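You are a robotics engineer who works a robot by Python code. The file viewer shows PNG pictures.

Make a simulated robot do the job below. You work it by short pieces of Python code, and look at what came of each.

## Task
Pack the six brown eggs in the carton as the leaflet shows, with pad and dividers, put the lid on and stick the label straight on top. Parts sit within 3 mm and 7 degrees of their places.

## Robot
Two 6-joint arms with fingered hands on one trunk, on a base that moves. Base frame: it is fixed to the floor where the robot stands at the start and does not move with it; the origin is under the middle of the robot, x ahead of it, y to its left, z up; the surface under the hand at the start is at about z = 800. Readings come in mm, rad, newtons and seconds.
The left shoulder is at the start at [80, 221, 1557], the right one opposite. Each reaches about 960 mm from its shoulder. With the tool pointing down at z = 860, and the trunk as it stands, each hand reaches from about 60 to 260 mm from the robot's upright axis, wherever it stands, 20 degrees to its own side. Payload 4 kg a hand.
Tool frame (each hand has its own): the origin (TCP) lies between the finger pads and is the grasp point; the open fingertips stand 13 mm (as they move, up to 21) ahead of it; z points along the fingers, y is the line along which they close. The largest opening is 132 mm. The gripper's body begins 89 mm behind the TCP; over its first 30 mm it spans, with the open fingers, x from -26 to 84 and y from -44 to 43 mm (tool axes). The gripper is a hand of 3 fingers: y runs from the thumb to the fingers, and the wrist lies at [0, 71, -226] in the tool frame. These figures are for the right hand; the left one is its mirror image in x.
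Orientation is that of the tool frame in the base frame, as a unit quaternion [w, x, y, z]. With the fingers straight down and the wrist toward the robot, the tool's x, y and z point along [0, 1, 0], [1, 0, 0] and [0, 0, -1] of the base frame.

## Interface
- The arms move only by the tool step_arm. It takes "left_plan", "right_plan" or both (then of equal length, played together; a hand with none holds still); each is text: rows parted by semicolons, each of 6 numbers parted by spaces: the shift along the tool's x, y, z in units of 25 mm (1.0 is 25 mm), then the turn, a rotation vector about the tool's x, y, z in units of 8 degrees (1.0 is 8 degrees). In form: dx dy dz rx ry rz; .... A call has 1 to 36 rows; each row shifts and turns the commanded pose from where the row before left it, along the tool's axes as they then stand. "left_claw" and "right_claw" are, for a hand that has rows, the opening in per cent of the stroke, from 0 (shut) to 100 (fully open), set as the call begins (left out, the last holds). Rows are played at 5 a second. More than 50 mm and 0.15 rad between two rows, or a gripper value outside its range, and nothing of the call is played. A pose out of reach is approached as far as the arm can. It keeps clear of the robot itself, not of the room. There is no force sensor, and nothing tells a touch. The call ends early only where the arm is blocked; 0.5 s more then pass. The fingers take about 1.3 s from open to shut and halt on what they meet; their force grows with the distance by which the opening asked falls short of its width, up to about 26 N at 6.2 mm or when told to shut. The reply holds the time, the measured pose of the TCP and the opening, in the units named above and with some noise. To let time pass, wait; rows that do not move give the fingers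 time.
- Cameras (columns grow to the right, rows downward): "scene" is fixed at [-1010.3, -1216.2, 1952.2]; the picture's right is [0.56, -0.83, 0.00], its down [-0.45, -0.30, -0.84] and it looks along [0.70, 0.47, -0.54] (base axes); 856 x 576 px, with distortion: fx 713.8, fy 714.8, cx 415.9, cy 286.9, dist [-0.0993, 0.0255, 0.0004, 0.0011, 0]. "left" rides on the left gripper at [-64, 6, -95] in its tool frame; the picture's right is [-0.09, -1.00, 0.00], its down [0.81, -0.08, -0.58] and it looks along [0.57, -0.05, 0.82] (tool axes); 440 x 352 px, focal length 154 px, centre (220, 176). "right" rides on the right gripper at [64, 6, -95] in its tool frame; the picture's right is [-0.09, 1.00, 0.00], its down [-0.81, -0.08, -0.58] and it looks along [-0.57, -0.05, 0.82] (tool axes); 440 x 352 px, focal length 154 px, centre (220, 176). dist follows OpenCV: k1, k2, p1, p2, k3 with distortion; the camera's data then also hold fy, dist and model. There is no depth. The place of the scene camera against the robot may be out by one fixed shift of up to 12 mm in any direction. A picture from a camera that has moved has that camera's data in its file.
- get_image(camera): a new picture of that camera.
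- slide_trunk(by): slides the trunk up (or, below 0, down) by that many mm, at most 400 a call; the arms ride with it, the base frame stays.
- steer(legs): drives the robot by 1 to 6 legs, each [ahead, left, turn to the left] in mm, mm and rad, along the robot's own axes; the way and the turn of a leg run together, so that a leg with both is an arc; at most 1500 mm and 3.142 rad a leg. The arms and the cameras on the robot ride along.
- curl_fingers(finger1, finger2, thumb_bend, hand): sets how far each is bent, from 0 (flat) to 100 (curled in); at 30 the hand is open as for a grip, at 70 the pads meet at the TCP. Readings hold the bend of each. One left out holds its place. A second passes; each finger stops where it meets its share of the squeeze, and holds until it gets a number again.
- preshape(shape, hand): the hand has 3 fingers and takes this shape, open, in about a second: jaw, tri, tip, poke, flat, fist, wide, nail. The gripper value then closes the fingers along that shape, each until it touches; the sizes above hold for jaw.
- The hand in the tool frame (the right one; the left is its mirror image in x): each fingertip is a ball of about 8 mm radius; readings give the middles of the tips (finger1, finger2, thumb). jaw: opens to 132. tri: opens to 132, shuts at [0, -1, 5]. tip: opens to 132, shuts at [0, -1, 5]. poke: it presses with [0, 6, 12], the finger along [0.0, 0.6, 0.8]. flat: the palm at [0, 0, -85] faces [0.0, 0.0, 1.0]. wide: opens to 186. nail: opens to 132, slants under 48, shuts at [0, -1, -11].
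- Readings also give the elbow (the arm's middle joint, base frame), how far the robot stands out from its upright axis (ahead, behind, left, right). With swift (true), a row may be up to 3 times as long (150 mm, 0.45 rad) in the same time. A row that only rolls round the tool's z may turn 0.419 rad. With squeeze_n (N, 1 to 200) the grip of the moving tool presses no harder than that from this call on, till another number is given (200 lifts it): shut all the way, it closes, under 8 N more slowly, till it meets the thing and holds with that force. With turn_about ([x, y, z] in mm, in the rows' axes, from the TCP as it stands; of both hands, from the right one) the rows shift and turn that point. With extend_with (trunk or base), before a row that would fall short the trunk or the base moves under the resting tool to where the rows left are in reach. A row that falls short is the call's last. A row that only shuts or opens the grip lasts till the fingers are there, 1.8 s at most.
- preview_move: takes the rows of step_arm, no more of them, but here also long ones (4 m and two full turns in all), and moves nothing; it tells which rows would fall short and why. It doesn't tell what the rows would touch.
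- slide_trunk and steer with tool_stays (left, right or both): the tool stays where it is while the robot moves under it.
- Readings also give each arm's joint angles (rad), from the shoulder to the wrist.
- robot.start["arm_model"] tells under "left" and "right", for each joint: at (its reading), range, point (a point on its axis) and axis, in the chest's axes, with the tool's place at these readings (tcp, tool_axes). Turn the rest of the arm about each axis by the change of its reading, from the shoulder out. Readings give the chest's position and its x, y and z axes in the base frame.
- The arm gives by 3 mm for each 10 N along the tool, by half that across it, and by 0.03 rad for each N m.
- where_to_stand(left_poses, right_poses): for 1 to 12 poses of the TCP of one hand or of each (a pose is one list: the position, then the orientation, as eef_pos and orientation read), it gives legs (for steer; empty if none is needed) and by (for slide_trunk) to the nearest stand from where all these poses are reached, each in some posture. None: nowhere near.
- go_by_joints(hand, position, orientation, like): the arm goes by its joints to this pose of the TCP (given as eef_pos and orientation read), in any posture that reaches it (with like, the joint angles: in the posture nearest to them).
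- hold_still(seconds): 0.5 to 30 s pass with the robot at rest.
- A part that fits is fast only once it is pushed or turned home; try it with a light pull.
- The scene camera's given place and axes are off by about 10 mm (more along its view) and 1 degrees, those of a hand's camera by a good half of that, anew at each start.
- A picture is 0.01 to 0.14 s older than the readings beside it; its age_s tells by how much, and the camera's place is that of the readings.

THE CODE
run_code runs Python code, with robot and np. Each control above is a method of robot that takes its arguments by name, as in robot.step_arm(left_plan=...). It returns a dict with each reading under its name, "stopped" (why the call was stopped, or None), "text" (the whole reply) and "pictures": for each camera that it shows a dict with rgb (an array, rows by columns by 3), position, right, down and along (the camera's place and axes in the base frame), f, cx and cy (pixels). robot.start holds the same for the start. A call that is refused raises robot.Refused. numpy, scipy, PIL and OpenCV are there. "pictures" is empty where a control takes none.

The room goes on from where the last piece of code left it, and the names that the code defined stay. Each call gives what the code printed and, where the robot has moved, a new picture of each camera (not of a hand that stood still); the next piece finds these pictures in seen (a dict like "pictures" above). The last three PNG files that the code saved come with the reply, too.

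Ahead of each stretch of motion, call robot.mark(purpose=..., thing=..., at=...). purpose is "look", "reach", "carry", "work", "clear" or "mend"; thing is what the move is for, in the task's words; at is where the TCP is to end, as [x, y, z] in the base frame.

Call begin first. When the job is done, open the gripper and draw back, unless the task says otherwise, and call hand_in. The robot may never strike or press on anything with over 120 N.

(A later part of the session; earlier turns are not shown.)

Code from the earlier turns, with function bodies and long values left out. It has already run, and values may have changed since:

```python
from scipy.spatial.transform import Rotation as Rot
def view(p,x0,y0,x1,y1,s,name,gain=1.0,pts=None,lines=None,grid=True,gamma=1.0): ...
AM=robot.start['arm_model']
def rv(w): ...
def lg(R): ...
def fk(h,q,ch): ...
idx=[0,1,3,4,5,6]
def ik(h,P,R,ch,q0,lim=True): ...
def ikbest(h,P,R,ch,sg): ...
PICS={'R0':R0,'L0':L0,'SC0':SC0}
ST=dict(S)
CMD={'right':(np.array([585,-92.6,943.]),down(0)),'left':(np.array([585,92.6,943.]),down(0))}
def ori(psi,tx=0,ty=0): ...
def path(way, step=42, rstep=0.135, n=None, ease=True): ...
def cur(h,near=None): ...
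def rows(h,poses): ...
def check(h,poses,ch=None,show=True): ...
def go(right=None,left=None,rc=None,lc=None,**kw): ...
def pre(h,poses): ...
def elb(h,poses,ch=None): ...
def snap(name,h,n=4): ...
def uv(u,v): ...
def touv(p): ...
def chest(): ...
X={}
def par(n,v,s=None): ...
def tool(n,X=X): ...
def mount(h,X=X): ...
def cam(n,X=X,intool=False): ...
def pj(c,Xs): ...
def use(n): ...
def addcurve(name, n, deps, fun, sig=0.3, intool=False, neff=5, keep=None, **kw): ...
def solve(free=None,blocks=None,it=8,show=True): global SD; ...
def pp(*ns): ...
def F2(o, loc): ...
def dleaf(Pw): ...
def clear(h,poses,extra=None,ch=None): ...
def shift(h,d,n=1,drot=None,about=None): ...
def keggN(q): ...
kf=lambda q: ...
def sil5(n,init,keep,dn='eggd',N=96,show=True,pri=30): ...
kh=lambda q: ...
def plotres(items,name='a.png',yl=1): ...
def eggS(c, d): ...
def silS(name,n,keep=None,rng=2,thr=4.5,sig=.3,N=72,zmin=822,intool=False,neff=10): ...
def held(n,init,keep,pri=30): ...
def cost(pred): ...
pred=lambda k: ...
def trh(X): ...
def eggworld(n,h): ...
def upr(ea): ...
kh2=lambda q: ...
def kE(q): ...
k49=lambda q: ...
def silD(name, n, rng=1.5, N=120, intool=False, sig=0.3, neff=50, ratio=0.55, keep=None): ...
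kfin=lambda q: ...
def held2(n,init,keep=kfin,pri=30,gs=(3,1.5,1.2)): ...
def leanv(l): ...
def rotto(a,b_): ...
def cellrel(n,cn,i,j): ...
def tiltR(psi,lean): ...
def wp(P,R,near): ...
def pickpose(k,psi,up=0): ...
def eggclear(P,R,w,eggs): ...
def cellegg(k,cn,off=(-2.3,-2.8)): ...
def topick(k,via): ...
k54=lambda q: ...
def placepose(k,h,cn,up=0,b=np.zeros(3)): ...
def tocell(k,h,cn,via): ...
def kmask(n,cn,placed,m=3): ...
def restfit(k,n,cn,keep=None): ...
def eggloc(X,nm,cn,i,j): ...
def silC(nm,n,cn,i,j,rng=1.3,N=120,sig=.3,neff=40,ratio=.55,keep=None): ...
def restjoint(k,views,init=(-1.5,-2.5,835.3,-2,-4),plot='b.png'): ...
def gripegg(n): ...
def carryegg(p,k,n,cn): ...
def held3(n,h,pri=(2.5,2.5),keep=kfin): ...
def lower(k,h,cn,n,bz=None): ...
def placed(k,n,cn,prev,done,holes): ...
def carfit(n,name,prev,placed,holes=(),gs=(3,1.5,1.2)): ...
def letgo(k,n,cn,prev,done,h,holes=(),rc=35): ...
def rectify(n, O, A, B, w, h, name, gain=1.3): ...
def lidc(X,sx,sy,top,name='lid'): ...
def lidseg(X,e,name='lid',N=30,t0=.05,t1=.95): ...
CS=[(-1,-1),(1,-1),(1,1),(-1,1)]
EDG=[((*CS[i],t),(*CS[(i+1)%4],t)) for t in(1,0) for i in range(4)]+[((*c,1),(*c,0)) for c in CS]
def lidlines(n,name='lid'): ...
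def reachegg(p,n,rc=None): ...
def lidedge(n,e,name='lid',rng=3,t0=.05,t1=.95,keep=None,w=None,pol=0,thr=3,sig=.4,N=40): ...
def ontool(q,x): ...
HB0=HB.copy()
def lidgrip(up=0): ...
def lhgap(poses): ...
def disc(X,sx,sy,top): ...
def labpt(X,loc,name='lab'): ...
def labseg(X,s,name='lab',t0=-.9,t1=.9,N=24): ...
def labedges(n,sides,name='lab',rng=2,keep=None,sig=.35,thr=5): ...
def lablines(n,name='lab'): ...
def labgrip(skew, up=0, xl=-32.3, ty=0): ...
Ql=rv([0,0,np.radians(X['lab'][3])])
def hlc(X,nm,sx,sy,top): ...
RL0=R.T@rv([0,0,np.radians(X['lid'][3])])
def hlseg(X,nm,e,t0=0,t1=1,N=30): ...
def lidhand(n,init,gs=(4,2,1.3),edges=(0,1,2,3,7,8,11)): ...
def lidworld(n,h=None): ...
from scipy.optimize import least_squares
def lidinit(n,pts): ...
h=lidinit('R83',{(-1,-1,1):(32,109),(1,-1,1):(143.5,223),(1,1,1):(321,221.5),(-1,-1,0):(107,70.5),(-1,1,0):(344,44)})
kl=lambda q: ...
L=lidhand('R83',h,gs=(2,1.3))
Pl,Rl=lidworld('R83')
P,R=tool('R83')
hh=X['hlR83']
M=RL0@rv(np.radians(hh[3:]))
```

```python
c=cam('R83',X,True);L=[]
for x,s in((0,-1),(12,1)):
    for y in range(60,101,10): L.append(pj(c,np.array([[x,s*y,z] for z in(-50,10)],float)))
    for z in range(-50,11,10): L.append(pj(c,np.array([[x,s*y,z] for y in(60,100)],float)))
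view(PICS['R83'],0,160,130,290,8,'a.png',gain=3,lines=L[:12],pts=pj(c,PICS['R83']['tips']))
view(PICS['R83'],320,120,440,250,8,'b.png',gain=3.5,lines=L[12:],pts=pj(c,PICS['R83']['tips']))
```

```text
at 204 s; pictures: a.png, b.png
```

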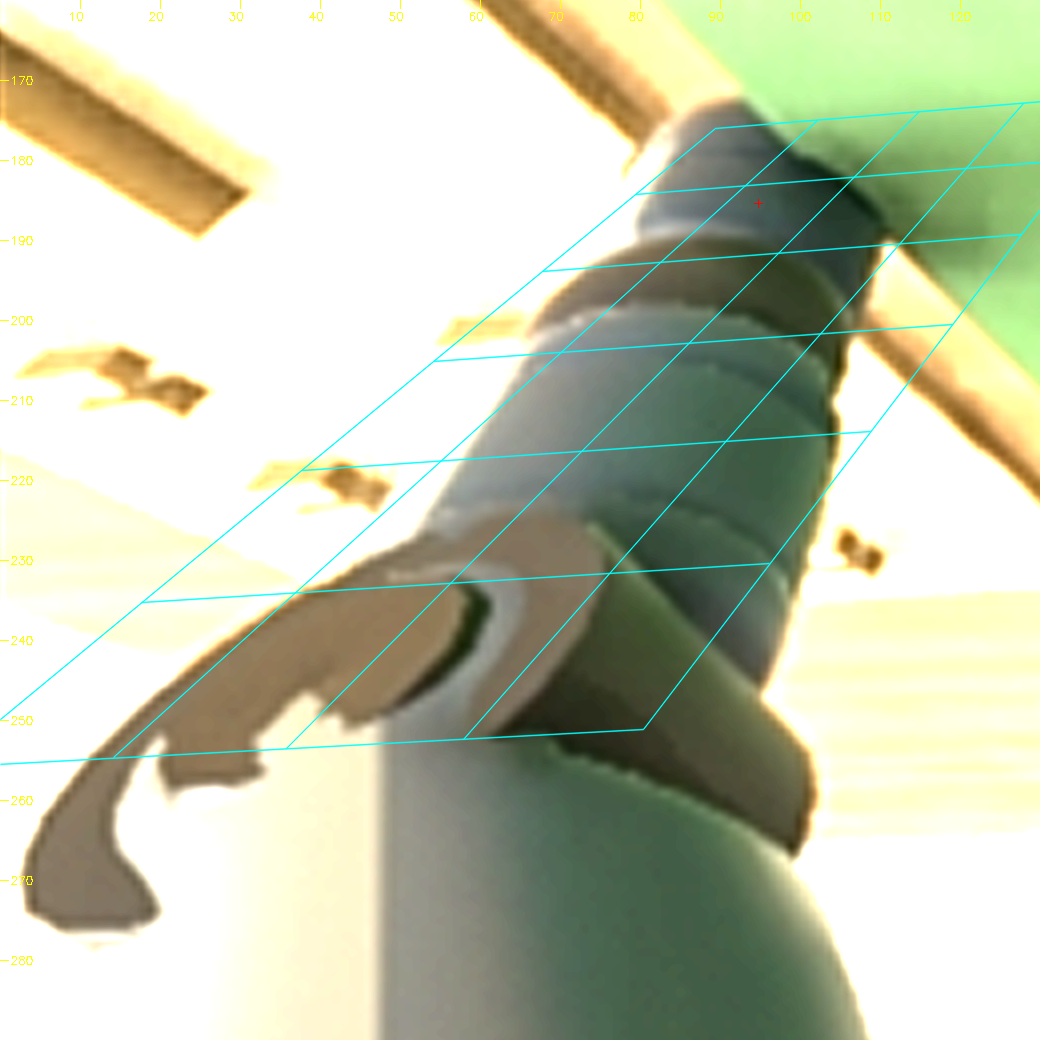

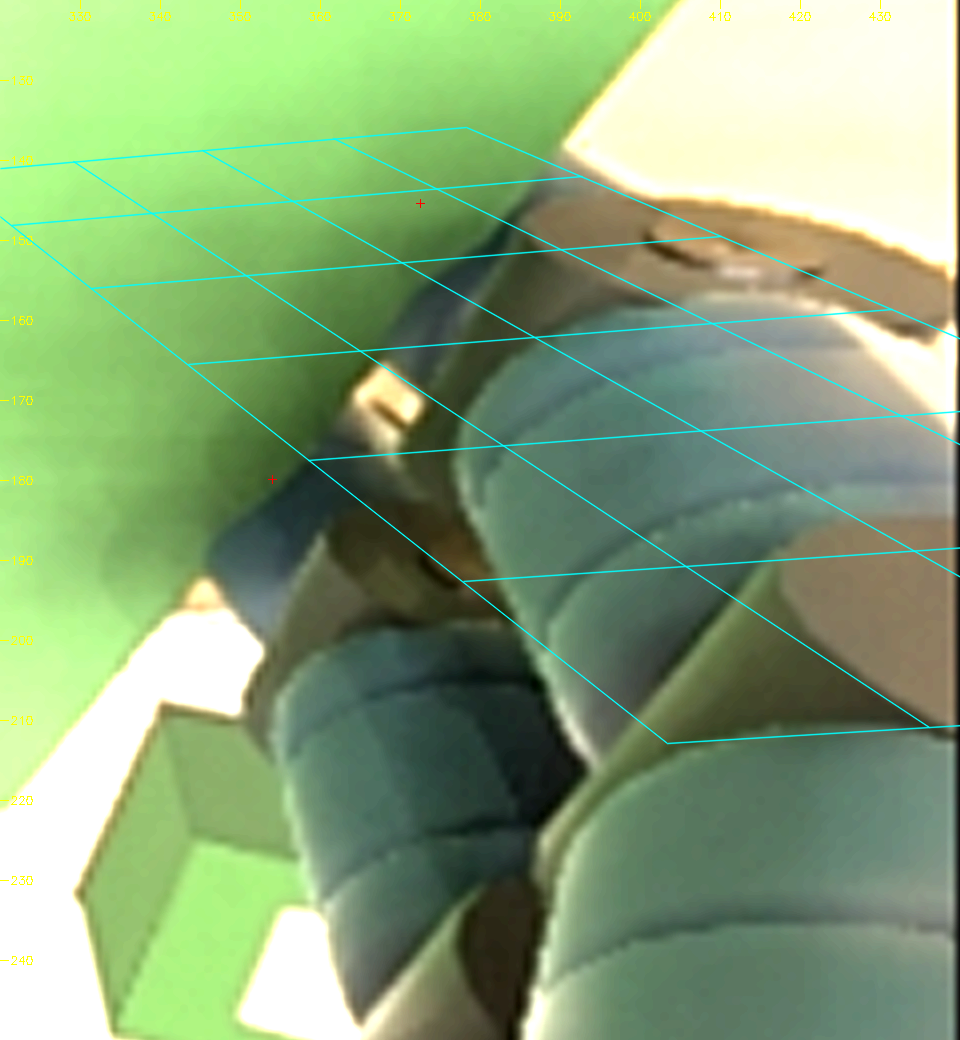

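```python
ch=chest();quat=lambda R:list(np.roll(Rot.from_matrix(R).as_quat(),1))
def lidgripL(o,ty,off,up=0,top=None):
    # o: x,y,z(top),yaw ; hand across the width, off mm toward the +y end
    R=ori(o[3]-180,0,ty);return F2(o,[0,off,-17+up])[0],R
seat=np.array([664.4,-45.2,865,-6.85])
for ty in(0,10,15,20):
    o=[]
    for nm,(P,R) in(('lid',lidgripL(X['lid'],ty,12)),('lidup',lidgripL(X['lid'],ty,12,85)),('over',lidgripL(seat,ty,12,62)),('seat',lidgripL(seat,ty,12))):
        q,m=ikbest('left',P,R,ch,-1);o.append(f'{nm} {m:.2f} {q.round(2)}')
    print(ty,*o,sep='\n   ')
P,R=lidgripL(X['lid'],15,12);print((R@[-61,7,-90]+P-X['lid'][:3])@rv([0,0,np.radians(X['lid'][3])]))
print(robot.where_to_stand(left_poses=[list(P)+quat(R)])['text'],ST['left_joint angles'],X['mleft'],mount('left',X)[0])
```

```text
0
   lid 0.37 [-1.5   0.41  0.    0.92 -0.72 -1.33 -1.48]
   lidup 0.37 [-1.5   0.35  0.    1.27 -0.69 -1.55 -1.67]
   over 0.38 [-0.31 -0.08  0.    1.74 -0.33 -1.04 -2.62]
   seat 0.46 [-0.31 -0.06  0.    1.54 -0.37 -0.87 -2.54]
10
   lid 0.38 [-1.49  0.27  0.    1.11 -0.72 -1.23 -1.41]
   lidup 0.38 [-1.49  0.23  0.    1.42 -0.68 -1.44 -1.59]
   over 0.30 [-0.21 -0.12  0.    1.77 -0.11 -0.94 -2.7 ]
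   seat 0.33 [-0.21 -0.1   0.    1.57 -0.13 -0.76 -2.67]
15
   lid 0.38 [-1.49  0.22  0.    1.17 -0.73 -1.17 -1.36]
   lidup 0.38 [-1.49  0.18  0.    1.48 -0.68 -1.37 -1.54]
   over 0.24 [-0.15 -0.13  0.    1.77  0.01 -0.9  -2.76]
   seat 0.24 [-0.15 -0.11  0.    1.57  0.01 -0.72 -2.76]
20
   lid 0.38 [-1.48  0.17  0.    1.23 -0.75 -1.1  -1.3 ]
   lidup 0.38 [-1.48  0.13  0.    1.53 -0.68 -1.3  -1.48]
   over 0.17 [-0.1  -0.15  0.    1.77  0.14 -0.87 -2.83]
   seat 0.13 [-0.1  -0.12  0.    1.56  0.17 -0.69 -2.87]
[-7.   94.22 54.15]
legs: [[-75.0, 0.0, 0.0]]
by: -100.0 [-1.011, -0.778, 0.0, 2.108, -0.487, -1.838, -0.777] [-3.17  0.77  4.55  0.71 -3.97  5.67] [-67.17   6.77 -90.45]
at 204 s; pictures: scene
```

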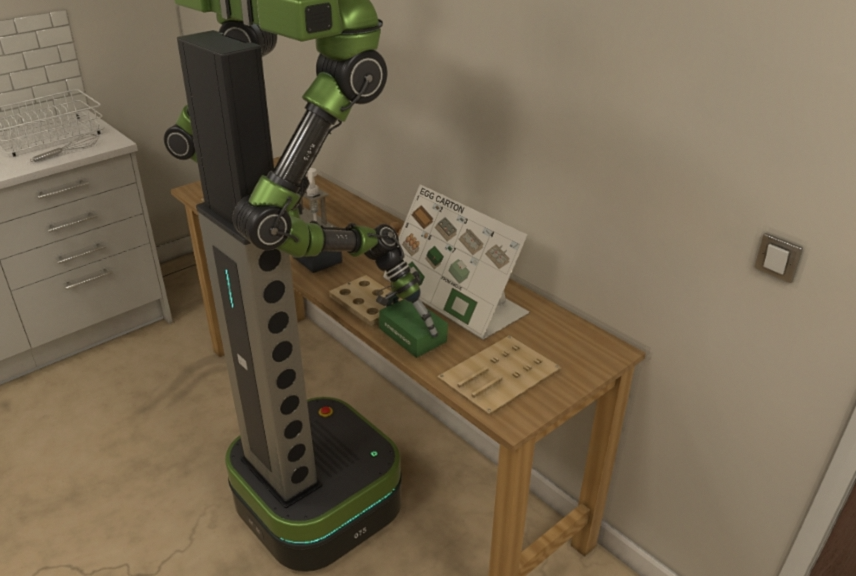

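```python
def lidgripR(o,ty,off,up=0):
    R=ori(o[3]+180,0,ty);return F2(o,[0,-off,-17+up])[0],R
for ty,off in((0,30),(-6,24)):
    P,R=lidgripR(X['lid'],ty,off);print('cam',(R@mount('right',X)[0]+P-X['lid'][:3])@rv([0,0,np.radians(X['lid'][3])]))
    ps=[lidgripR(X['lid'],ty,off),lidgripR(X['lid'],ty,off,70),lidgripR(seat,ty,off,62),lidgripR(seat,ty,off)]
    print(robot.where_to_stand(right_poses=[list(P)+quat(R) for P,R in ps])['text'],'|',robot.where_to_stand(right_poses=[list(P)+quat(R) for P,R in ps[:2]])['text'])
ty,off=-5,24
ps=[lidgripR(X['lid'],ty,off),lidgripR(X['lid'],ty,off,70),lidgripR(seat,ty,off,62),lidgripR(seat,ty,off)]
Hd=rv([0,0,ch[3]])[:2,:2]
for du,dv,dth in[(-100,-150,0),(-100,-200,0),(-50,-200,0),(-50,-250,0),(0,-250,0),(0,-300,0),(-150,-100,0),(-200,0,0),(-250,0,0),(-150,-50,0)]:
    for dz in(0,-80,-160):
        c2=np.array(ch,float);c2[:2]+=Hd@[du,dv];c2[2]+=dz
        o=[ikbest('right',P,R,c2,1) for P,R in ps]
        print(du,dv,dz,[round(float(m),2) for q,m in o],o[0][0].round(2))
```

```text
cam [ -3.86 -86.61  67.79]
legs: []
by: -100.0 | legs: []
by: 0.0
cam [ -3.86 -89.17  61.41]
legs: []
by: -100.0 | legs: []
by: 0.0
-100 -150 0 [0.23, 0.19, -9.0, -9.0] [-0.23 -0.61  0.    1.93 -0.15 -0.63 -2.77]
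-100 -150 -80 [0.19, 0.16, 0.37, -0.04] [-0.23 -0.67  0.    2.2  -0.12 -0.84 -2.82]
-100 -150 -160 [0.13, -0.06, 0.56, 0.44] [-0.23 -0.67  0.    2.43 -0.1  -1.07 -2.85]
-100 -200 0 [0.59, 0.42, -9.0, -9.0] [-0.54 -0.56  0.    1.91 -0.43 -0.75 -2.32]
-100 -200 -80 [0.39, 0.19, -0.15, -9.0] [-0.54 -0.61  0.    2.17 -0.36 -0.95 -2.43]
-100 -200 -160 [0.16, -0.02, 0.35, 0.06] [-0.54 -0.61  0.    2.41 -0.31 -1.17 -2.52]
-50 -200 0 [0.49, 0.38, -9.0, -9.0] [-0.76 -0.66  0.    1.96 -0.59 -0.81 -2.02]
-50 -200 -80 [0.34, 0.13, 0.35, -0.13] [-0.76 -0.73  0.    2.22 -0.51 -0.98 -2.15]
-50 -200 -160 [0.1, -0.09, 0.6, 0.42] [-0.76 -0.74  0.    2.46 -0.45 -1.17 -2.27]
-50 -250 0 [0.59, 0.42, -9.0, -9.0] [-1.   -0.57  0.    1.91 -0.66 -0.98 -1.82]
-50 -250 -80 [0.39, 0.18, -9.0, -9.0] [-0.99 -0.61  0.    2.18 -0.59 -1.16 -1.97]
-50 -250 -160 [0.16, -0.03, 0.29, -0.08] [-0.99 -0.62  0.    2.41 -0.55 -1.35 -2.1 ]
0 -250 0 [0.53, 0.39, -9.0, -9.0] [-1.31 -0.62  0.    1.94 -0.72 -1.16 -1.54]
0 -250 -80 [0.36, 0.15, 0.24, -9.0] [-1.31 -0.67  0.    2.2  -0.68 -1.32 -1.68]
0 -250 -160 [0.13, -0.06, 0.52, 0.33] [-1.31 -0.68  0.    2.44 -0.65 -1.49 -1.82]
0 -300 0 [0.49, 0.46, -9.0, -9.0] [-1.38 -0.49  0.    1.88 -0.71 -1.25 -1.52]
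0 -300 -80 [0.43, 0.23, -9.0, -9.0] [-1.38 -0.54  0.    2.14 -0.68 -1.42 -1.67]
0 -300 -160 [0.2, 0.03, 0.12, -9.0] [-1.38 -0.53  0.    2.37 -0.67 -1.6  -1.82]
-150 -100 0 [-0.29, -0.24, -9.0, -9.0] [ 0.1  -0.49  0.    1.87  0.19 -0.7  -3.29]
-150 -100 -80 [-0.24, -0.21, 0.32, -0.24] [ 0.1  -0.53  0.    2.13  0.15 -0.92 -3.24]
-150 -100 -160 [-0.2, -0.17, 0.45, 0.4] [ 0.1  -0.52  0.    2.36  0.13 -1.15 -3.2 ]
-200 0 0 [-0.75, -0.65, -0.24, -9.0] [ 0.47 -0.29  0.    1.74  0.45 -0.88 -3.75]
-200 0 -80 [-0.63, -0.55, 0.3, 0.07] [ 0.47 -0.32  0.    1.99  0.39 -1.09 -3.64]
-200 0 -160 [-0.54, -0.46, 0.25, 0.29] [ 0.47 -0.29  0.    2.21  0.36 -1.31 -3.54]
-250 0 0 [-0.65, -0.56, -9.0, -9.0] [ 0.39 -0.17  0.    1.64  0.4  -0.86 -3.65]
-250 0 -80 [-0.55, -0.48, -9.0, -9.0] [ 0.39 -0.19  0.    1.89  0.34 -1.08 -3.55]
-250 0 -160 [-0.47, -0.4, 0.24, 0.0] [ 0.39 -0.16  0.    2.1   0.31 -1.31 -3.47]
-150 -50 0 [-0.64, -0.55, 0.16, -9.0] [ 0.36 -0.46  0.    1.86  0.4  -0.79 -3.64]
-150 -50 -80 [-0.54, -0.46, 0.42, 0.28] [ 0.36 -0.5   0.    2.12  0.33 -0.99 -3.54]
-150 -50 -160 [-0.45, -0.38, 0.36, 0.41] [ 0.35 -0.48  0.    2.34  0.3  -1.22 -3.46]
at 204 s; pictures: scene
```

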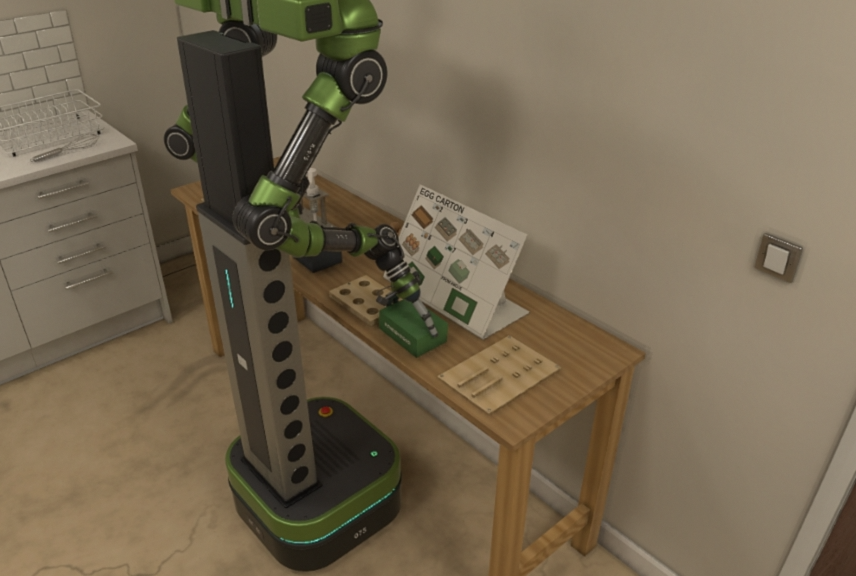

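```python
import inspect
print(CMD)
from PIL import Image
for c in ['scene','right']:
    p=robot.get_image(camera=c)['pictures'][c]
    im=Image.fromarray(p['rgb'])
    if c=='right': im=im.resize((880,704),Image.LANCZOS)
    im.save(f'/tmp/now_{c}.png')
```

```text
{'right': (array([ 270.94, -364.08,  857.01]), array([[-0.94,  0.27,  0.2 ],
       [ 0.26,  0.96, -0.06],
       [-0.21,  0.  , -0.98]])), 'left': (array([360.59, 142.33, 880.14]), array([[ 0.89, -0.45,  0.  ],
       [-0.45, -0.89,  0.  ],
       [ 0.  ,  0.  , -1.  ]]))}
at 204 s; pictures: now_scene.png, now_right.png
```

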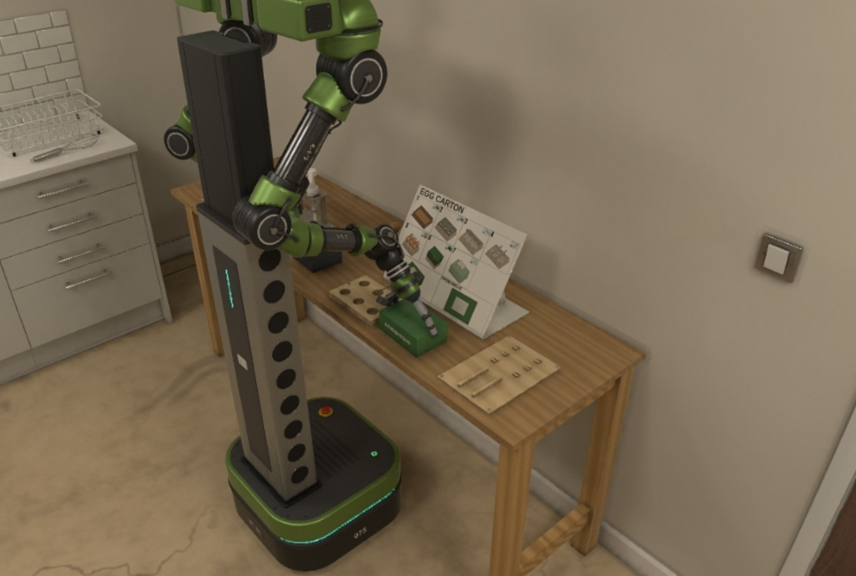

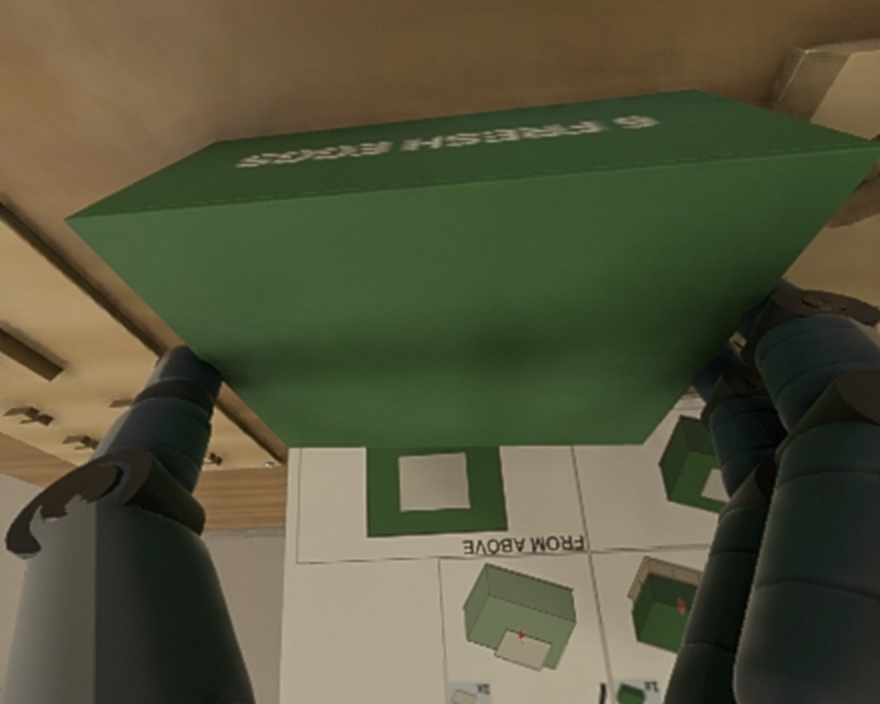

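```python
import dis
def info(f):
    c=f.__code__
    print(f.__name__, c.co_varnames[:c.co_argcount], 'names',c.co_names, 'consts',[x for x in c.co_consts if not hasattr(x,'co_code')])
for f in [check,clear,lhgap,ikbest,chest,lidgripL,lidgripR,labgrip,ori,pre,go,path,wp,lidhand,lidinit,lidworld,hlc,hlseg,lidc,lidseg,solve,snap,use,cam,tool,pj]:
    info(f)
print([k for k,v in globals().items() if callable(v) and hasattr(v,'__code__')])
```

```text
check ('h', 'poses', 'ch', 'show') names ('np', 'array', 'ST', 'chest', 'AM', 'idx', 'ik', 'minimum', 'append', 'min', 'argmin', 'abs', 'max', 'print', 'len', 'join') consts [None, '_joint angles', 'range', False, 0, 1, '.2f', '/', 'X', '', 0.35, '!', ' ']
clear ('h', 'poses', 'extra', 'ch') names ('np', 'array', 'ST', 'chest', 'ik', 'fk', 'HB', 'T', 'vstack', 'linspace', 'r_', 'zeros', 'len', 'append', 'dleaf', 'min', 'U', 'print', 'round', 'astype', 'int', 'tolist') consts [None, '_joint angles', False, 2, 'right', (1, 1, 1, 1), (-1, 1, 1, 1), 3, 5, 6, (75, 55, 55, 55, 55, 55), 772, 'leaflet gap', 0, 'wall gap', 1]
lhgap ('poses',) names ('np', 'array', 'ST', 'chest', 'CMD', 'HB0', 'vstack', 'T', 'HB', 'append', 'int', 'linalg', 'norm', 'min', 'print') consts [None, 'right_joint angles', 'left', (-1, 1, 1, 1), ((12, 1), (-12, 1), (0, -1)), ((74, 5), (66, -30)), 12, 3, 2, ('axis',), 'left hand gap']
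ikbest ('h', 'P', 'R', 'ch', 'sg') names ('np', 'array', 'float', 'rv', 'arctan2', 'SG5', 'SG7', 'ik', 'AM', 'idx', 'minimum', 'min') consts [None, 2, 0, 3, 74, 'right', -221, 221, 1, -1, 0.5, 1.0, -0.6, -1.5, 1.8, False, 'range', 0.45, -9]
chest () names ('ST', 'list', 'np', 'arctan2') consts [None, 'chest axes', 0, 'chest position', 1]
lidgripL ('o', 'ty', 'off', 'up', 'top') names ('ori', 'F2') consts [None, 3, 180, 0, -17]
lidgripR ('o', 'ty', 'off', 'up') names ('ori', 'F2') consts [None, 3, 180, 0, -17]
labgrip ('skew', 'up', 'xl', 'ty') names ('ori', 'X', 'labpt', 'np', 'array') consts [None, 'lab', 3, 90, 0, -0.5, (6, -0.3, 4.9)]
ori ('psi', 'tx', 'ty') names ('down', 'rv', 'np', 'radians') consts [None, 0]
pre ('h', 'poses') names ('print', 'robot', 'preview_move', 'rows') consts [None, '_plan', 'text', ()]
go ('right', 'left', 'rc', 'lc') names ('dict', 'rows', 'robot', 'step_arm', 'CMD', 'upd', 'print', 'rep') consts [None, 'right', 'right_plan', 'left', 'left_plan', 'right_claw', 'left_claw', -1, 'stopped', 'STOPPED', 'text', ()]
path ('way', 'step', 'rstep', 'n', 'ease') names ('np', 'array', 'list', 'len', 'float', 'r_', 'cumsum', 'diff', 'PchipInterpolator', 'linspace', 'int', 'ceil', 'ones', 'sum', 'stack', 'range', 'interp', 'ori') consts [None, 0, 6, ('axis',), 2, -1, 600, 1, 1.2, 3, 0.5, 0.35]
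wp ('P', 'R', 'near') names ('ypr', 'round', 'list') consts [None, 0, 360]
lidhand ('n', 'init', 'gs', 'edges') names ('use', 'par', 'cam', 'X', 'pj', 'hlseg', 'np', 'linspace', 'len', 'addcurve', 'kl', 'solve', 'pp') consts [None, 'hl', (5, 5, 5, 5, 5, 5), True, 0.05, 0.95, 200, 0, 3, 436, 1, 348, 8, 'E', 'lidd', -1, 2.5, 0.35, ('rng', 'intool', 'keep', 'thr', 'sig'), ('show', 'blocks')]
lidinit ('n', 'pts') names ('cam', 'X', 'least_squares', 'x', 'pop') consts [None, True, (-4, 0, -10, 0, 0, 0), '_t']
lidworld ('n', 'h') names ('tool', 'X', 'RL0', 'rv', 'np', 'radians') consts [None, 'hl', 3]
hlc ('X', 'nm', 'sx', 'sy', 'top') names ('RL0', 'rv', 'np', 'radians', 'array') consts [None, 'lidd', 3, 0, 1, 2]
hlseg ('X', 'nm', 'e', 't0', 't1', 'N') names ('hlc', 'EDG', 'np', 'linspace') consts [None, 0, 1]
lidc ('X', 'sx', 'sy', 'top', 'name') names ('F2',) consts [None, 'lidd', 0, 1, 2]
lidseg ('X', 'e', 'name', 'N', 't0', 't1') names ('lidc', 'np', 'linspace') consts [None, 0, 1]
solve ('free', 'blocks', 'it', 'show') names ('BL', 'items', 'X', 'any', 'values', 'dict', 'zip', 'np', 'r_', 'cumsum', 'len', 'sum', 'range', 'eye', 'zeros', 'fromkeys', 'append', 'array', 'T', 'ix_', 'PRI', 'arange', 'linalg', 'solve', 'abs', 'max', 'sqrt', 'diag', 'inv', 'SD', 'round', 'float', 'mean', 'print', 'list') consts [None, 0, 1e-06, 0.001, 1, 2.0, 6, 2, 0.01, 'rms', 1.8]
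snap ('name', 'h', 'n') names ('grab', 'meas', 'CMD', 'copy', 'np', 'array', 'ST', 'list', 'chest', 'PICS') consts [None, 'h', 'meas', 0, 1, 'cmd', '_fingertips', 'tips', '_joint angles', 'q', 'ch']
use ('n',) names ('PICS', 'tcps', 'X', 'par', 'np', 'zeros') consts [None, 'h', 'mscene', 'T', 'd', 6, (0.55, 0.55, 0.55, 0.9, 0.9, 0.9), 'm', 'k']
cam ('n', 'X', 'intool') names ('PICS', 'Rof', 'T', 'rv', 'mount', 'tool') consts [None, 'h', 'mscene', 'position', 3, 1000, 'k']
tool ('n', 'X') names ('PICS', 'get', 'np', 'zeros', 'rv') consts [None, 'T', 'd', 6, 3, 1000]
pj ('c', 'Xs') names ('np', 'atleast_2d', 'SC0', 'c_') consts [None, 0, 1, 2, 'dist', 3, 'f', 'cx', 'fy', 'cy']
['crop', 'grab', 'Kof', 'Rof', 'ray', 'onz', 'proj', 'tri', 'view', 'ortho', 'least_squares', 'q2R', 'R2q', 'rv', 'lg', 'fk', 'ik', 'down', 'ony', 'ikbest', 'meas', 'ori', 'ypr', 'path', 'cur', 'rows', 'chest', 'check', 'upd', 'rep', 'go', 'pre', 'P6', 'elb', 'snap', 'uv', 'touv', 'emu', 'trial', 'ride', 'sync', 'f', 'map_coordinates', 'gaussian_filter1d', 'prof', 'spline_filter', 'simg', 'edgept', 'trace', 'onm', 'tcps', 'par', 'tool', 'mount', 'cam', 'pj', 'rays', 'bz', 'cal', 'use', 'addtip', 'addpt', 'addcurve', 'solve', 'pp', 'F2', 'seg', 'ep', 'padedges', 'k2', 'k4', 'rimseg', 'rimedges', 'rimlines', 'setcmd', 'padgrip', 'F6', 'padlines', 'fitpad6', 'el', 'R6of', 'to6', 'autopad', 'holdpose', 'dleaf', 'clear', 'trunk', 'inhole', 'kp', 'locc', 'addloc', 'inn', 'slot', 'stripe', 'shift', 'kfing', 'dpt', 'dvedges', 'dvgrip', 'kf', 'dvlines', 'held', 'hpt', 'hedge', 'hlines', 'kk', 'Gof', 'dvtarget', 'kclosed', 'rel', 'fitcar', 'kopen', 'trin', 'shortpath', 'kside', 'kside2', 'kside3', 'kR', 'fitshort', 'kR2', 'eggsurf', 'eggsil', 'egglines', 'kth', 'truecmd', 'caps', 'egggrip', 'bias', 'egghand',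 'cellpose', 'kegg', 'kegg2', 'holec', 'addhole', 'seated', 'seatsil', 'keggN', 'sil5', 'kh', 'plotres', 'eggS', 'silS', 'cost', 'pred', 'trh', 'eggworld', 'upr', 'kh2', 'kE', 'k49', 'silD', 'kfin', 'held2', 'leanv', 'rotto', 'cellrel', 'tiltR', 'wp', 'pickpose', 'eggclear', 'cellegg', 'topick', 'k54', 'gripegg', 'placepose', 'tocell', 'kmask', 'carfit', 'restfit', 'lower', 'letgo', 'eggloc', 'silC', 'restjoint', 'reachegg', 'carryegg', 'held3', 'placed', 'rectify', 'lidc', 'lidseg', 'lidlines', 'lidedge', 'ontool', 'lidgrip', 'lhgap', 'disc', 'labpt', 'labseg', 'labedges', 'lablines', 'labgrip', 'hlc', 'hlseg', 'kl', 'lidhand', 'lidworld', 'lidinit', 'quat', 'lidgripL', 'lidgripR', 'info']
at 204 s; pictures: none, as the robot has not moved
```

```python
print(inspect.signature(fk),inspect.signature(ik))
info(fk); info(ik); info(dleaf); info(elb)
print(ST.keys())
q=np.array(ST['left_joint angles']); ch=chest(); print(ch)
o=fk('left',q,ch); print(o)
print(ik('left',CMD['left'][0],CMD['left'][1],q,ch) if True else '')
print({k:v for k,v in ST.items() if 'elbow' in k or 'stand' in k or 'joint' in k})
print(HB0)
print(robot.start['arm_model']['left'])
```

```text
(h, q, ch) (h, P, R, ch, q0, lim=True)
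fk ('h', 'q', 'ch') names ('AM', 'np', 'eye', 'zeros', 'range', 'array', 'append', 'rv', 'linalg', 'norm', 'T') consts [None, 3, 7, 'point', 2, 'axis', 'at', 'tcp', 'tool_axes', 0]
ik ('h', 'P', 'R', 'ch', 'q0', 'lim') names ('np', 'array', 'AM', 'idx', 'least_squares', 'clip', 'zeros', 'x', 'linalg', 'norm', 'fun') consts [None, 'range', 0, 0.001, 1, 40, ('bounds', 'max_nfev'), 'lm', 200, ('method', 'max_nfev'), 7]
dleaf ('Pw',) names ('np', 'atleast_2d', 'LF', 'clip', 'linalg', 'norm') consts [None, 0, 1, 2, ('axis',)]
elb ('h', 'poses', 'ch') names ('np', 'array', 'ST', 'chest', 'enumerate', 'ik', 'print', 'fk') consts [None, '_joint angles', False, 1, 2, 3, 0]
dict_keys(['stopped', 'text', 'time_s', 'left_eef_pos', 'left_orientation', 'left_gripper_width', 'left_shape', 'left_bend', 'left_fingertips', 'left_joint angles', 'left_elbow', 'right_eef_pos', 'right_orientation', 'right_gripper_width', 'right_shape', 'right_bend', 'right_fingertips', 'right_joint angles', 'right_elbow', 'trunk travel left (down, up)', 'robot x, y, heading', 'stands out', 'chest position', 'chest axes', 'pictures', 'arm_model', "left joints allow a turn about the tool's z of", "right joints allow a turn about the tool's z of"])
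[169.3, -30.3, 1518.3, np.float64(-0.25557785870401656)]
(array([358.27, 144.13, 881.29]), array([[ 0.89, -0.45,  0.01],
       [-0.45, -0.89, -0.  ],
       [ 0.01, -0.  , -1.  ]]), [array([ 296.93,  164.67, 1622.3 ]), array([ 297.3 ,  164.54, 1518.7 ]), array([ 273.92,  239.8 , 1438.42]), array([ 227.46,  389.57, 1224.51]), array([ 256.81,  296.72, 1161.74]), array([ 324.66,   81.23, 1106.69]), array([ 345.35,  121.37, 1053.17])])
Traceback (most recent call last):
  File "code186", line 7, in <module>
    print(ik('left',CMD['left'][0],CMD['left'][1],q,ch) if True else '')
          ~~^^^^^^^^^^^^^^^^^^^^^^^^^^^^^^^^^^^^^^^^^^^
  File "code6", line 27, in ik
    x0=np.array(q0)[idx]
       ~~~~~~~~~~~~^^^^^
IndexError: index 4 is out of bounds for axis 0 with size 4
at 204 s; pictures: none, as the robot has not moved
```

```python
print(ik('left',CMD['left'][0],CMD['left'][1],ch,q))
print({k:v for k,v in ST.items() if 'elbow' in k or 'stand' in k or 'joint' in k or 'robot' in k or 'trunk' in k})
print(HB0)
print(idx)
print(robot.start['arm_model']['left'])
print(fk('right',np.array(ST['right_joint angles']),ch))
```

```text
(array([-0.97, -0.77,  0.  ,  2.1 , -0.5 , -1.83, -0.81]), np.float64(3.2883144264297783e-13))
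{'left_joint angles': [-1.011, -0.778, 0.0, 2.108, -0.487, -1.838, -0.777], 'left_elbow': [230.8, 388.6, 1223.3], 'right_joint angles': [0.068, -0.824, 0.0, 2.033, -0.785, -1.112, -1.211], 'right_elbow': [-46.3, -189.9, 1234.5], 'trunk travel left (down, up)': [-769.0, 71.0], 'robot x, y, heading': [168.7, -32.6, -0.254], 'stands out': [290.0, 290.0, 503.0, 393.0], "left joints allow a turn about the tool's z of": [1.047, -0.698], "right joints allow a turn about the tool's z of": [0.524, -0.349]}
[[   0.    0.    0.   22.]
 [   0.   55.  -45.   25.]
 [   0.  -55.  -45.   18.]
 [   0.    0. -115.   48.]
 [  72.    6. -100.   24.]
 [   0.   35. -175.   45.]
 [   0.   71. -226.   60.]]
[0, 1, 3, 4, 5, 6]
{'at': [-0.22131, 0.6634, 0.0, 0.67806, 0.15691, -2.02039, 0.23946], 'range': [[-1.8675, 1.8675], [-1.15192, 2.16421], [0.0, 0.0], [0.03491, 2.56563], [-2.86234, 2.86234], [-2.00713, 2.00713], [-3.00197, 3.00197]], 'point': [[74.2, 220.9, 104.0], [74.6, 220.9, 0.4], [142.5, 205.7, -88.0], [330.0, 163.6, -270.8], [425.8, 142.1, -332.3], [646.9, 92.4, -384.4], [602.2, 92.4, -438.3]], 'axis': [[-0.0035, 0.0, 1.0], [-0.2194, -0.9756, -0.0007], [0.0, 0.0, 0.0], [-0.2194, -0.9756, -0.0007], [-0.9509, 0.2137, 0.224], [-0.1826, -0.9714, 0.1515], [0.6384, 0.0, 0.7697]], 'slides': [False, False, False, False, False, False, False], 'tcp': [577.5, 92.4, -610.4], 'tool_axes': [[0.0, 1.0, -0.0001], [1.0, 0.0, 0.0057], [0.0057, -0.0001, -1.0]]}
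(array([ 268.15, -362.25,  859.32]), array([[-0.94,  0.27,  0.21],
       [ 0.27,  0.96, -0.06],
       [-0.21,  0.  , -0.98]]), [array([ 185.27, -262.69, 1622.3 ]), array([ 185.65, -262.8 , 1518.7 ]), array([ 107.65, -236.61, 1441.98]), array([ -49.82, -183.73, 1235.33]), array([  34.73, -212.1 , 1161.34]), array([ 241.2 , -281.33, 1079.79]), array([ 239.94, -327.64, 1027.37])])
at 204 s; pictures: none, as the robot has not moved
```

```python
HB=HB0
def armpts(h,P,R,q0=None,ch=None):
    ch=ch or chest(); q0=np.array(ST[h+'_joint angles']) if q0 is None else q0
    q,e=ik(h,P,R,ch,q0,False)
    _,_,J=fk(h,q,ch)
    pts=[]
    for a,b,r0,r1 in [(J[1],J[3],65,55),(J[3],J[5],60,50)]:
        for t in np.linspace(0,1,9): pts.append(list(a+(b-a)*t)+[r0+(r1-r0)*t])
    pts.append(list(J[3])+[75])
    hb=HB0*((1,1,1,1) if h=='right' else (-1,1,1,1))
    for b in hb: pts.append(list(P+R@b[:3])+[b[3]])
    rg=np.array(AM[h]['range'])[idx]; mg=np.minimum(q[idx]-rg[:,0],rg[:,1]-q[idx])
    return np.array(pts),q,mg.min(),J,e
def gap2(A,B):
    d=np.linalg.norm(A[:,None,:3]-B[None,:,:3],axis=2)-A[:,None,3]-B[None,:,3]
    i,j=np.unravel_index(d.argmin(),d.shape); return round(d.min()),i,j
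def qguess(h,P,R):
    # walk from the present pose to keep the branch
    q=np.array(ST[h+'_joint angles']); 
    for Pp,Rp in path([cur(h),wp(P,R,cur(h)[3])],step=60,rstep=0.3,ease=False):
        q,_=ik(h,Pp,Rp,chest(),q,False)
    return q
print(cur('left'),cur('right'))
for ty in (15,-15):
    P,R=lidgripL(X['lid'],ty,20); print(ty,P,R[:,2],P+R@np.array([-67,7,-90]),P+R@np.array([0,71,-226]))
```

```text
[np.float64(360.5887111620313), np.float64(142.32612957049048), np.float64(880.1386223640408), np.float64(-116.79039979225978), np.float64(-0.0), np.float64(0.0)] [np.float64(270.93817939459194), np.float64(-364.0846359684719), np.float64(857.0056525330934), np.float64(74.34116374275857), np.float64(2.5607698015155237e-16), np.float64(-12.000000000000004)]
15 [ 276.25 -344.85  845.  ] [-0.07 -0.25 -0.97] [ 293.32 -258.23  914.59] [ 223.72 -269.34 1063.3 ]
-15 [ 276.25 -344.85  845.  ] [ 0.07  0.25 -0.97] [ 280.72 -303.08  949.28] [ 192.08 -381.96 1063.3 ]
at 204 s; pictures: none, as the robot has not moved
```

```python
P,R=lidgripL(X['lid'],15,20)
qL=qguess('left',P,R); AL,qL,m,JL,e=armpts('left',P,R,qL); print('L grip',m,JL[3],JL[5],qL)
AL2,qL2,m2,JL2,e=armpts('left',P+[0,0,95],R,qL); print('L up',m2,JL2[3],JL2[5],qL2)
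Ps,Rs=lidgripL(seat,15,20); qs=qguess('left',Ps,Rs); AS,qs,ms,JS,e=armpts('left',Ps,Rs,qs); print('L seat',ms,JS[3],qs,e)
AS2,qs2,ms2,JS2,e=armpts('left',Ps+[0,0,95],Rs,qs); print('L over',ms2,JS2[3],qs2,e)
for v in (-750,-820,-900):
  for u in (220,300,380):
    for z in (950,1050,1150):
        Pr=np.r_[uv(u,v)[:2],z]; Rr=ori(50,0,0)
        q=qguess('right',Pr,Rr); AR,q,m,J,e=armpts('right',Pr,Rr,q)
        print(u,v,z,Pr.round(),'m %.2f e %.1f'%(m,e),'elb',J[3].round(),gap2(AL,AR),gap2(AL2,AR))
print(touv(np.array([271,-364,857])))
```

```text
L grip 0.3814894206452315 [ 279.85   56.43 1158.05] [ 224.   -269.5  1062.91] [-1.49  0.19  0.    1.21 -0.73 -1.18 -1.36]
L up 0.38222838573682694 [ 282.21   69.62 1154.25] [ 224.  -269.5 1157.9] [-1.49  0.16  0.    1.53 -0.68 -1.4  -1.56]
L seat 0.20221424854061842 [ 292.34  166.67 1141.83] [-0.13 -0.12  0.    1.57  0.04 -0.72 -2.8 ] 3.0236520667278397e-13
L over 0.21393271214622445 [ 284.95  169.65 1142.03] [-0.13 -0.14  0.    1.87  0.03 -1.   -2.79] 4.977749256059665e-13
220 -750 950 [  27. -781.  950.] m 0.31 e 0.0 elb [ 155. -393. 1166.] (40, np.int64(25), np.int64(18)) (7, np.int64(25), np.int64(18))
220 -750 1050 [  27. -781. 1050.] m 0.29 e 0.0 elb [ 151. -408. 1173.] (56, np.int64(25), np.int64(18)) (22, np.int64(25), np.int64(18))
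220 -750 1150 [  27. -781. 1150.] m 0.21 e 0.0 elb [ 142. -445. 1192.] (97, np.int64(25), np.int64(18)) (61, np.int64(25), np.int64(18))
300 -750 950 [ 104. -801.  950.] m 0.48 e 0.0 elb [ 176. -404. 1169.] (43, np.int64(25), np.int64(18)) (8, np.int64(25), np.int64(18))
300 -750 1050 [ 104. -801. 1050.] m 0.43 e 0.0 elb [ 175. -418. 1176.] (58, np.int64(25), np.int64(18)) (23, np.int64(25), np.int64(18))
300 -750 1150 [ 104. -801. 1150.] m 0.34 e 0.0 elb [ 172. -455. 1195.] (98, np.int64(25), np.int64(18)) (61, np.int64(25), np.int64(18))
380 -750 950 [ 182. -821.  950.] m 0.63 e 0.0 elb [ 200. -424. 1178.] (59, np.int64(25), np.int64(18)) (22, np.int64(25), np.int64(18))
380 -750 1050 [ 182. -821. 1050.] m 0.58 e 0.0 elb [ 201. -436. 1184.] (72, np.int64(25), np.int64(18)) (35, np.int64(25), np.int64(18))
380 -750 1150 [ 182. -821. 1150.] m 0.35 e 0.0 elb [ 203. -469. 1204.] (110, np.int64(25), np.int64(18)) (71, np.int64(25), np.int64(18))
220 -820 950 [   9. -849.  950.] m 0.31 e 0.0 elb [ 137. -462. 1202.] (118, np.int64(25), np.int64(18)) (80, np.int64(25), np.int64(18))
220 -820 1050 [   9. -849. 1050.] m 0.31 e 0.0 elb [ 136. -468. 1206.] (125, np.int64(25), np.int64(18)) (87, np.int64(25), np.int64(18))
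220 -820 1150 [   9. -849. 1150.] m 0.24 e 0.0 elb [ 130. -494. 1226.] (158, np.int64(25), np.int64(18)) (115, np.int64(25), np.int64(6))
300 -820 950 [  87. -869.  950.] m 0.45 e 0.0 elb [ 166. -474. 1207.] (121, np.int64(25), np.int64(18)) (83, np.int64(25), np.int64(18))
300 -820 1050 [  87. -869. 1050.] m 0.45 e 0.0 elb [ 165. -478. 1210.] (127, np.int64(25), np.int64(18)) (88, np.int64(25), np.int64(18))
300 -820 1150 [  87. -869. 1150.] m 0.36 e 0.0 elb [ 163. -504. 1230.] (159, np.int64(25), np.int64(18)) (115, np.int64(25), np.int64(6))
380 -820 950 [ 164. -889.  950.] m 0.59 e 0.0 elb [ 196. -494. 1221.] (141, np.int64(25), np.int64(18)) (100, np.int64(25), np.int64(18))
380 -820 1050 [ 164. -889. 1050.] m 0.59 e 0.0 elb [ 196. -495. 1222.] (142, np.int64(25), np.int64(18)) (101, np.int64(25), np.int64(18))
380 -820 1150 [ 164. -889. 1150.] m 0.48 e 0.0 elb [ 197. -518. 1241.] (172, np.int64(25), np.int64(18)) (124, np.int64(25), np.int64(6))
220 -900 950 [ -11. -926.  950.] m 0.31 e 0.0 elb [ 112. -561. 1300.] (257, np.int64(25), np.int64(5)) (178, np.int64(25), np.int64(4))
220 -900 1050 [ -11. -926. 1050.] m 0.31 e 0.0 elb [ 118. -538. 1271.] (221, np.int64(25), np.int64(18)) (157, np.int64(25), np.int64(5))
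220 -900 1150 [ -11. -926. 1150.] m 0.30 e 0.0 elb [ 115. -550. 1285.] (239, np.int64(25), np.int64(18)) (169, np.int64(25), np.int64(5))
300 -900 950 [  67. -946.  950.] m 0.25 e 0.0 elb [ 148. -586. 1328.] (275, np.int64(25), np.int64(5)) (192, np.int64(25), np.int64(4))
300 -900 1050 [  67. -946. 1050.] m 0.44 e 0.0 elb [ 153. -550. 1277.] (225, np.int64(25), np.int64(18)) (159, np.int64(25), np.int64(5))
300 -900 1150 [  67. -946. 1150.] m 0.42 e 0.0 elb [ 151. -561. 1291.] (242, np.int64(25), np.int64(18)) (170, np.int64(25), np.int64(5))
380 -900 950 [ 144. -966.  950.] m 0.18 e 10.0 elb [ 187. -595. 1340.] (281, np.int64(25), np.int64(4)) (197, np.int64(25), np.int64(4))
380 -900 1050 [ 144. -966. 1050.] m 0.56 e 0.0 elb [ 188. -569. 1299.] (247, np.int64(25), np.int64(18)) (172, np.int64(25), np.int64(4))
380 -900 1150 [ 144. -966. 1150.] m 0.55 e 0.0 elb [ 188. -575. 1307.] (257, np.int64(25), np.int64(5)) (178, np.int64(25), np.int64(4))
[ 353.01 -285.17]
at 204 s; pictures: none, as the robot has not moved
```

```python
TY,OFF=17,20
Pg,Rg=lidgripL(X['lid'],TY,OFF)
r0=cur('right'); l0=cur('left')
park=list(np.r_[uv(360,-810)[:2],965])+[55,0,0]
wayR=[r0,[r0[0],r0[1]-3,r0[2]+45,74,0,-12],[255,-470,945,70,0,-8],park]
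g=wp(Pg,Rg,-190); print(np.round(g,1))
wayL=[l0,[l0[0],l0[1],l0[2]+40,l0[3],0,0],[345,60,965,-135,0,4],[300,-200,975,-180,0,13],list(Pg-Rg[:,2]*75)+g[3:]]
n=22
pR=path(wayR,n=n); pL=path(wayL,n=n)
check('right',pR); check('left',pL)
qR=np.array(ST['right_joint angles']); qL=np.array(ST['left_joint angles']); gs=[]
for (a,b),(c,d) in zip(pR,pL):
    AR,qR,_,_,_=armpts('right',a,b,qR); AL,qL,_,_,_=armpts('left',c,d,qL); gs.append(gap2(AL,AR)[0])
print(gs)
clear('right',pR); clear('left',pL)
print(robot.preview_move(left_plan=rows('left',pL),right_plan=rows('right',pR))['text'])
```

```text
[ 276.3 -344.9  845.  -195.7   -0.    17. ]
right 22 0.32/2 0.30/2 0.30/2 0.31/3 0.30/3 0.31/3 0.33/3 0.36/3 0.40/3 0.44/3 0.49/3 0.54/6 0.53/6 0.51/6 0.51/6 0.50/6 0.51/6 0.51/6 0.52/6 0.54/6 0.56/1 0.55/1 [ 1.31  0.49  0.    1.15 -0.44 -1.08 -2.43]
left 22 0.15/5 0.10/5 0.01/5 -0.06/5 -0.10/5 -0.12/5 -0.12/5 -0.11/5 -0.09/5 -0.05/5 -0.01/5 0.04/5 0.09/5 0.14/5 0.20/5 0.26/5 0.33/5 0.36/1 0.37/1 0.38/1 0.39/1 0.39/1 [-1.48  0.08  0.    1.56 -0.68 -1.32 -1.51]
[253, 255, 236, 188, 128, 84, 53, 32, 22, 19, 21, 26, 33, 40, 48, 54, 60, 67, 75, 88, 105, 112]
leaflet gap [124, 137, 145, 148, 150, 150, 150, 151, 156, 165, 170, 178, 189, 204, 221, 240, 260, 266, 271, 278, 281, 283] wall gap 327.0
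leaflet gap [260, 270, 273, 269, 258, 245, 232, 221, 211, 203, 196, 187, 182, 178, 174, 170, 165, 157, 148, 138, 127, 124] wall gap 345.0
left hand would fall short: row 4, 5, 6 (row 4: joint 5 at its end (1 is at the shoulder); short by 20.0 mm and 0.07 rad; the last pose is in reach with the trunk moved by -250.0 mm; with extend_with the robot looks for a place from which the rows are in reach)
right hand would fall short: row 3, 4, 5, 6, 7, 8, 9, 10, 11, 12, 13, 14, 15, 16, 17, 18, 19, 20, 21, 22 (row 3: the arm would meet the robot's body; short by 11.0 mm and 0.0 rad; another posture of the arm reaches the last pose; with extend_with the robot looks for a place from which the rows are in reach)
left fingertips at the last pose, as now bent (base frame): [[240.0, -302.0, 908.0], [234.0, -324.0, 915.0], [327.0, -338.0, 913.0]]
right fingertips at the last pose, as now bent (base frame): [[187.0, -796.0, 968.0], [206.0, -810.0, 968.0], [97.0, -944.0, 968.0]]
at 204 s; pictures: scene
```

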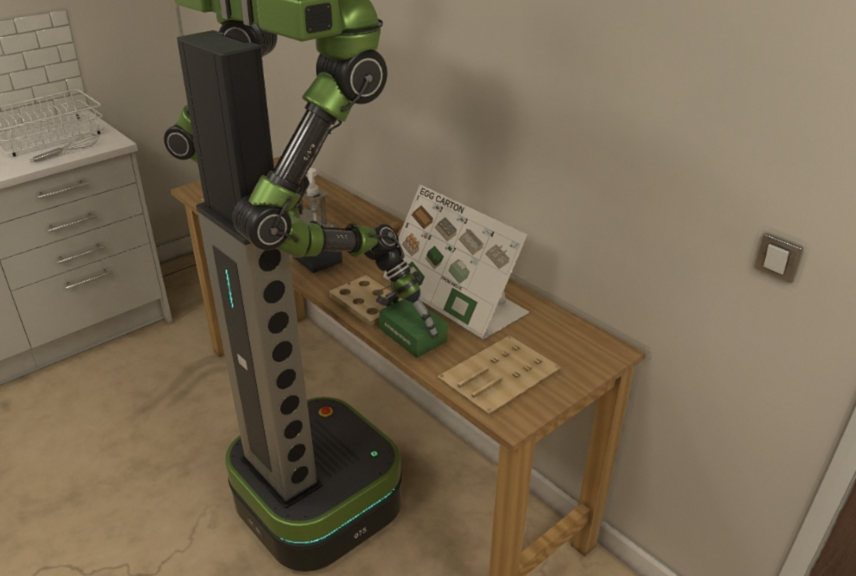

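```python
def both(pR,pL,prev=True):
    check('right',pR); check('left',pL)
    qR=np.array(ST['right_joint angles']); qL=np.array(ST['left_joint angles']); gs=[]
    for (a,b),(c,d) in zip(pR,pL):
        AR,qR,_,_,_=armpts('right',a,b,qR); AL,qL,_,_,_=armpts('left',c,d,qL); gs.append(gap2(AL,AR)[0])
    print('arm gap',gs)
    clear('right',pR); clear('left',pL)
    if prev: print(robot.preview_move(left_plan=rows('left',pL),right_plan=rows('right',pR))['text'].split('left fingertips')[0])
wayR=[r0,[r0[0]+6,r0[1],r0[2]+40,74,0,-5],[345,-400,925,72,0,10],[320,-600,950,62,0,8],park]
wayL=[l0,[l0[0]+2,l0[1]-2,l0[2]+28,l0[3],0,0],[365,60,925,-130,0,0],[335,-130,935,-165,0,8],list(Pg-Rg[:,2]*70)+g[3:]]
n=26
pR=path(wayR,n=n); pL=path(wayL,n=n)
both(pR,pL)
```

```text
right 26 0.34/2 0.38/2 0.41/3 0.39/5 0.30/5 0.29/5 0.32/5 0.36/5 0.39/5 0.41/5 0.44/5 0.46/5 0.49/5 0.51/5 0.54/5 0.57/5 0.60/5 0.63/5 0.66/5 0.67/6 0.65/6 0.63/6 0.61/6 0.59/6 0.57/1 0.55/1 [ 1.31  0.49  0.    1.15 -0.44 -1.08 -2.43]
left 26 0.16/5 0.12/5 0.06/5 0.03/5 0.00/5 -0.01/5 -0.02/5 -0.02/5 -0.01/5 -0.00/5 0.02/5 0.05/5 0.08/5 0.11/5 0.15/5 0.19/5 0.24/5 0.29/5 0.34/5 0.39/5 0.39/1 0.39/1 0.39/1 0.39/1 0.39/1 0.39/1 [-1.48  0.08  0.    1.54 -0.68 -1.31 -1.5 ]
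arm gap [252, 250, 236, 217, 198, 181, 158, 131, 108, 89, 75, 66, 61, 59, 59, 61, 63, 67, 71, 75, 80, 86, 92, 99, 108, 112]
leaflet gap [123, 131, 124, 107, 88, 80, 78, 76, 74, 72, 74, 73, 76, 86, 102, 123, 147, 171, 196, 213, 227, 243, 256, 270, 280, 283] wall gap 206.0
leaflet gap [258, 263, 253, 243, 231, 216, 202, 189, 178, 170, 163, 159, 153, 147, 143, 141, 138, 136, 133, 131, 129, 127, 125, 123, 122, 121] wall gap 344.0
left hand would fall short: row 6 (row 6: joint 5 at its end (1 is at the shoulder); short by 11.0 mm and 0.035 rad; the last pose is in reach with the trunk moved by -250.0 mm; with extend_with the robot looks for a place from which the rows are in reach)
at 204 s; pictures: scene
```

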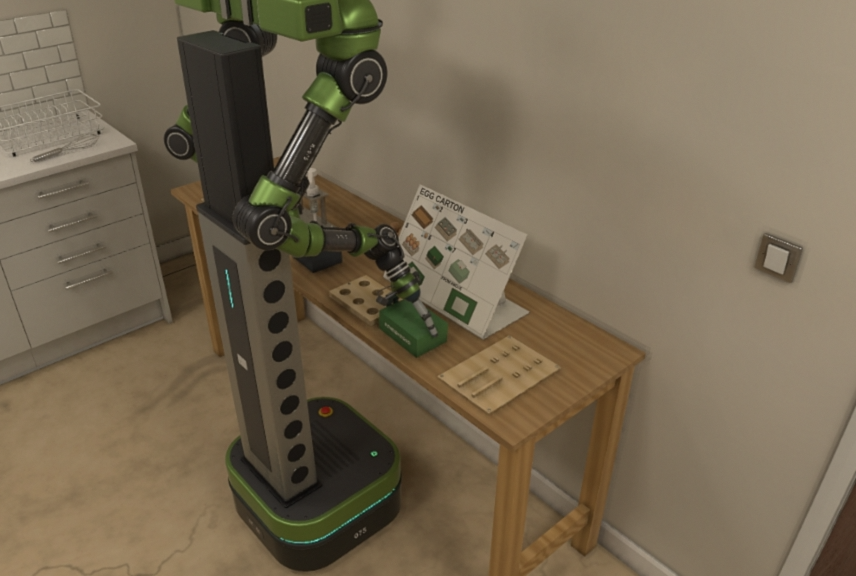

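```python
for tx in (10,-10):
    wayL=[l0,[l0[0]+2,l0[1]-2,l0[2]+26,l0[3],tx*0.3,0],[368,65,922,-130,tx,3],[335,-130,935,-165,tx*0.6,10],list(Pg-Rg[:,2]*70)+g[3:]]
    pL=path(wayL,n=n); check('left',pL)
```

```text
left 26 0.13/5 0.02/5 -0.08/5 -0.13/5 -0.16/5 -0.17/5 -0.16/5 -0.14/5 -0.12/5 -0.10/5 -0.06/5 -0.03/5 0.02/5 0.06/5 0.11/5 0.16/5 0.21/5 0.27/5 0.32/5 0.35/1 0.35/1 0.36/1 0.37/1 0.38/1 0.39/1 0.39/1 [-1.48  0.08  0.    1.54 -0.68 -1.31 -1.5 ]
left 26 0.19/5 0.23/5 0.26/5 0.27/5 0.27/5 0.26/5 0.24/5 0.22/5 0.20/5 0.19/5 0.19/5 0.20/5 0.20/5 0.22/5 0.24/5 0.27/5 0.30/5 0.34/5 0.38/5 0.42/5 0.42/1 0.41/1 0.40/1 0.40/1 0.39/1 0.39/1 [-1.48  0.08  0.    1.54 -0.68 -1.31 -1.5 ]
at 204 s; pictures: none, as the robot has not moved
```

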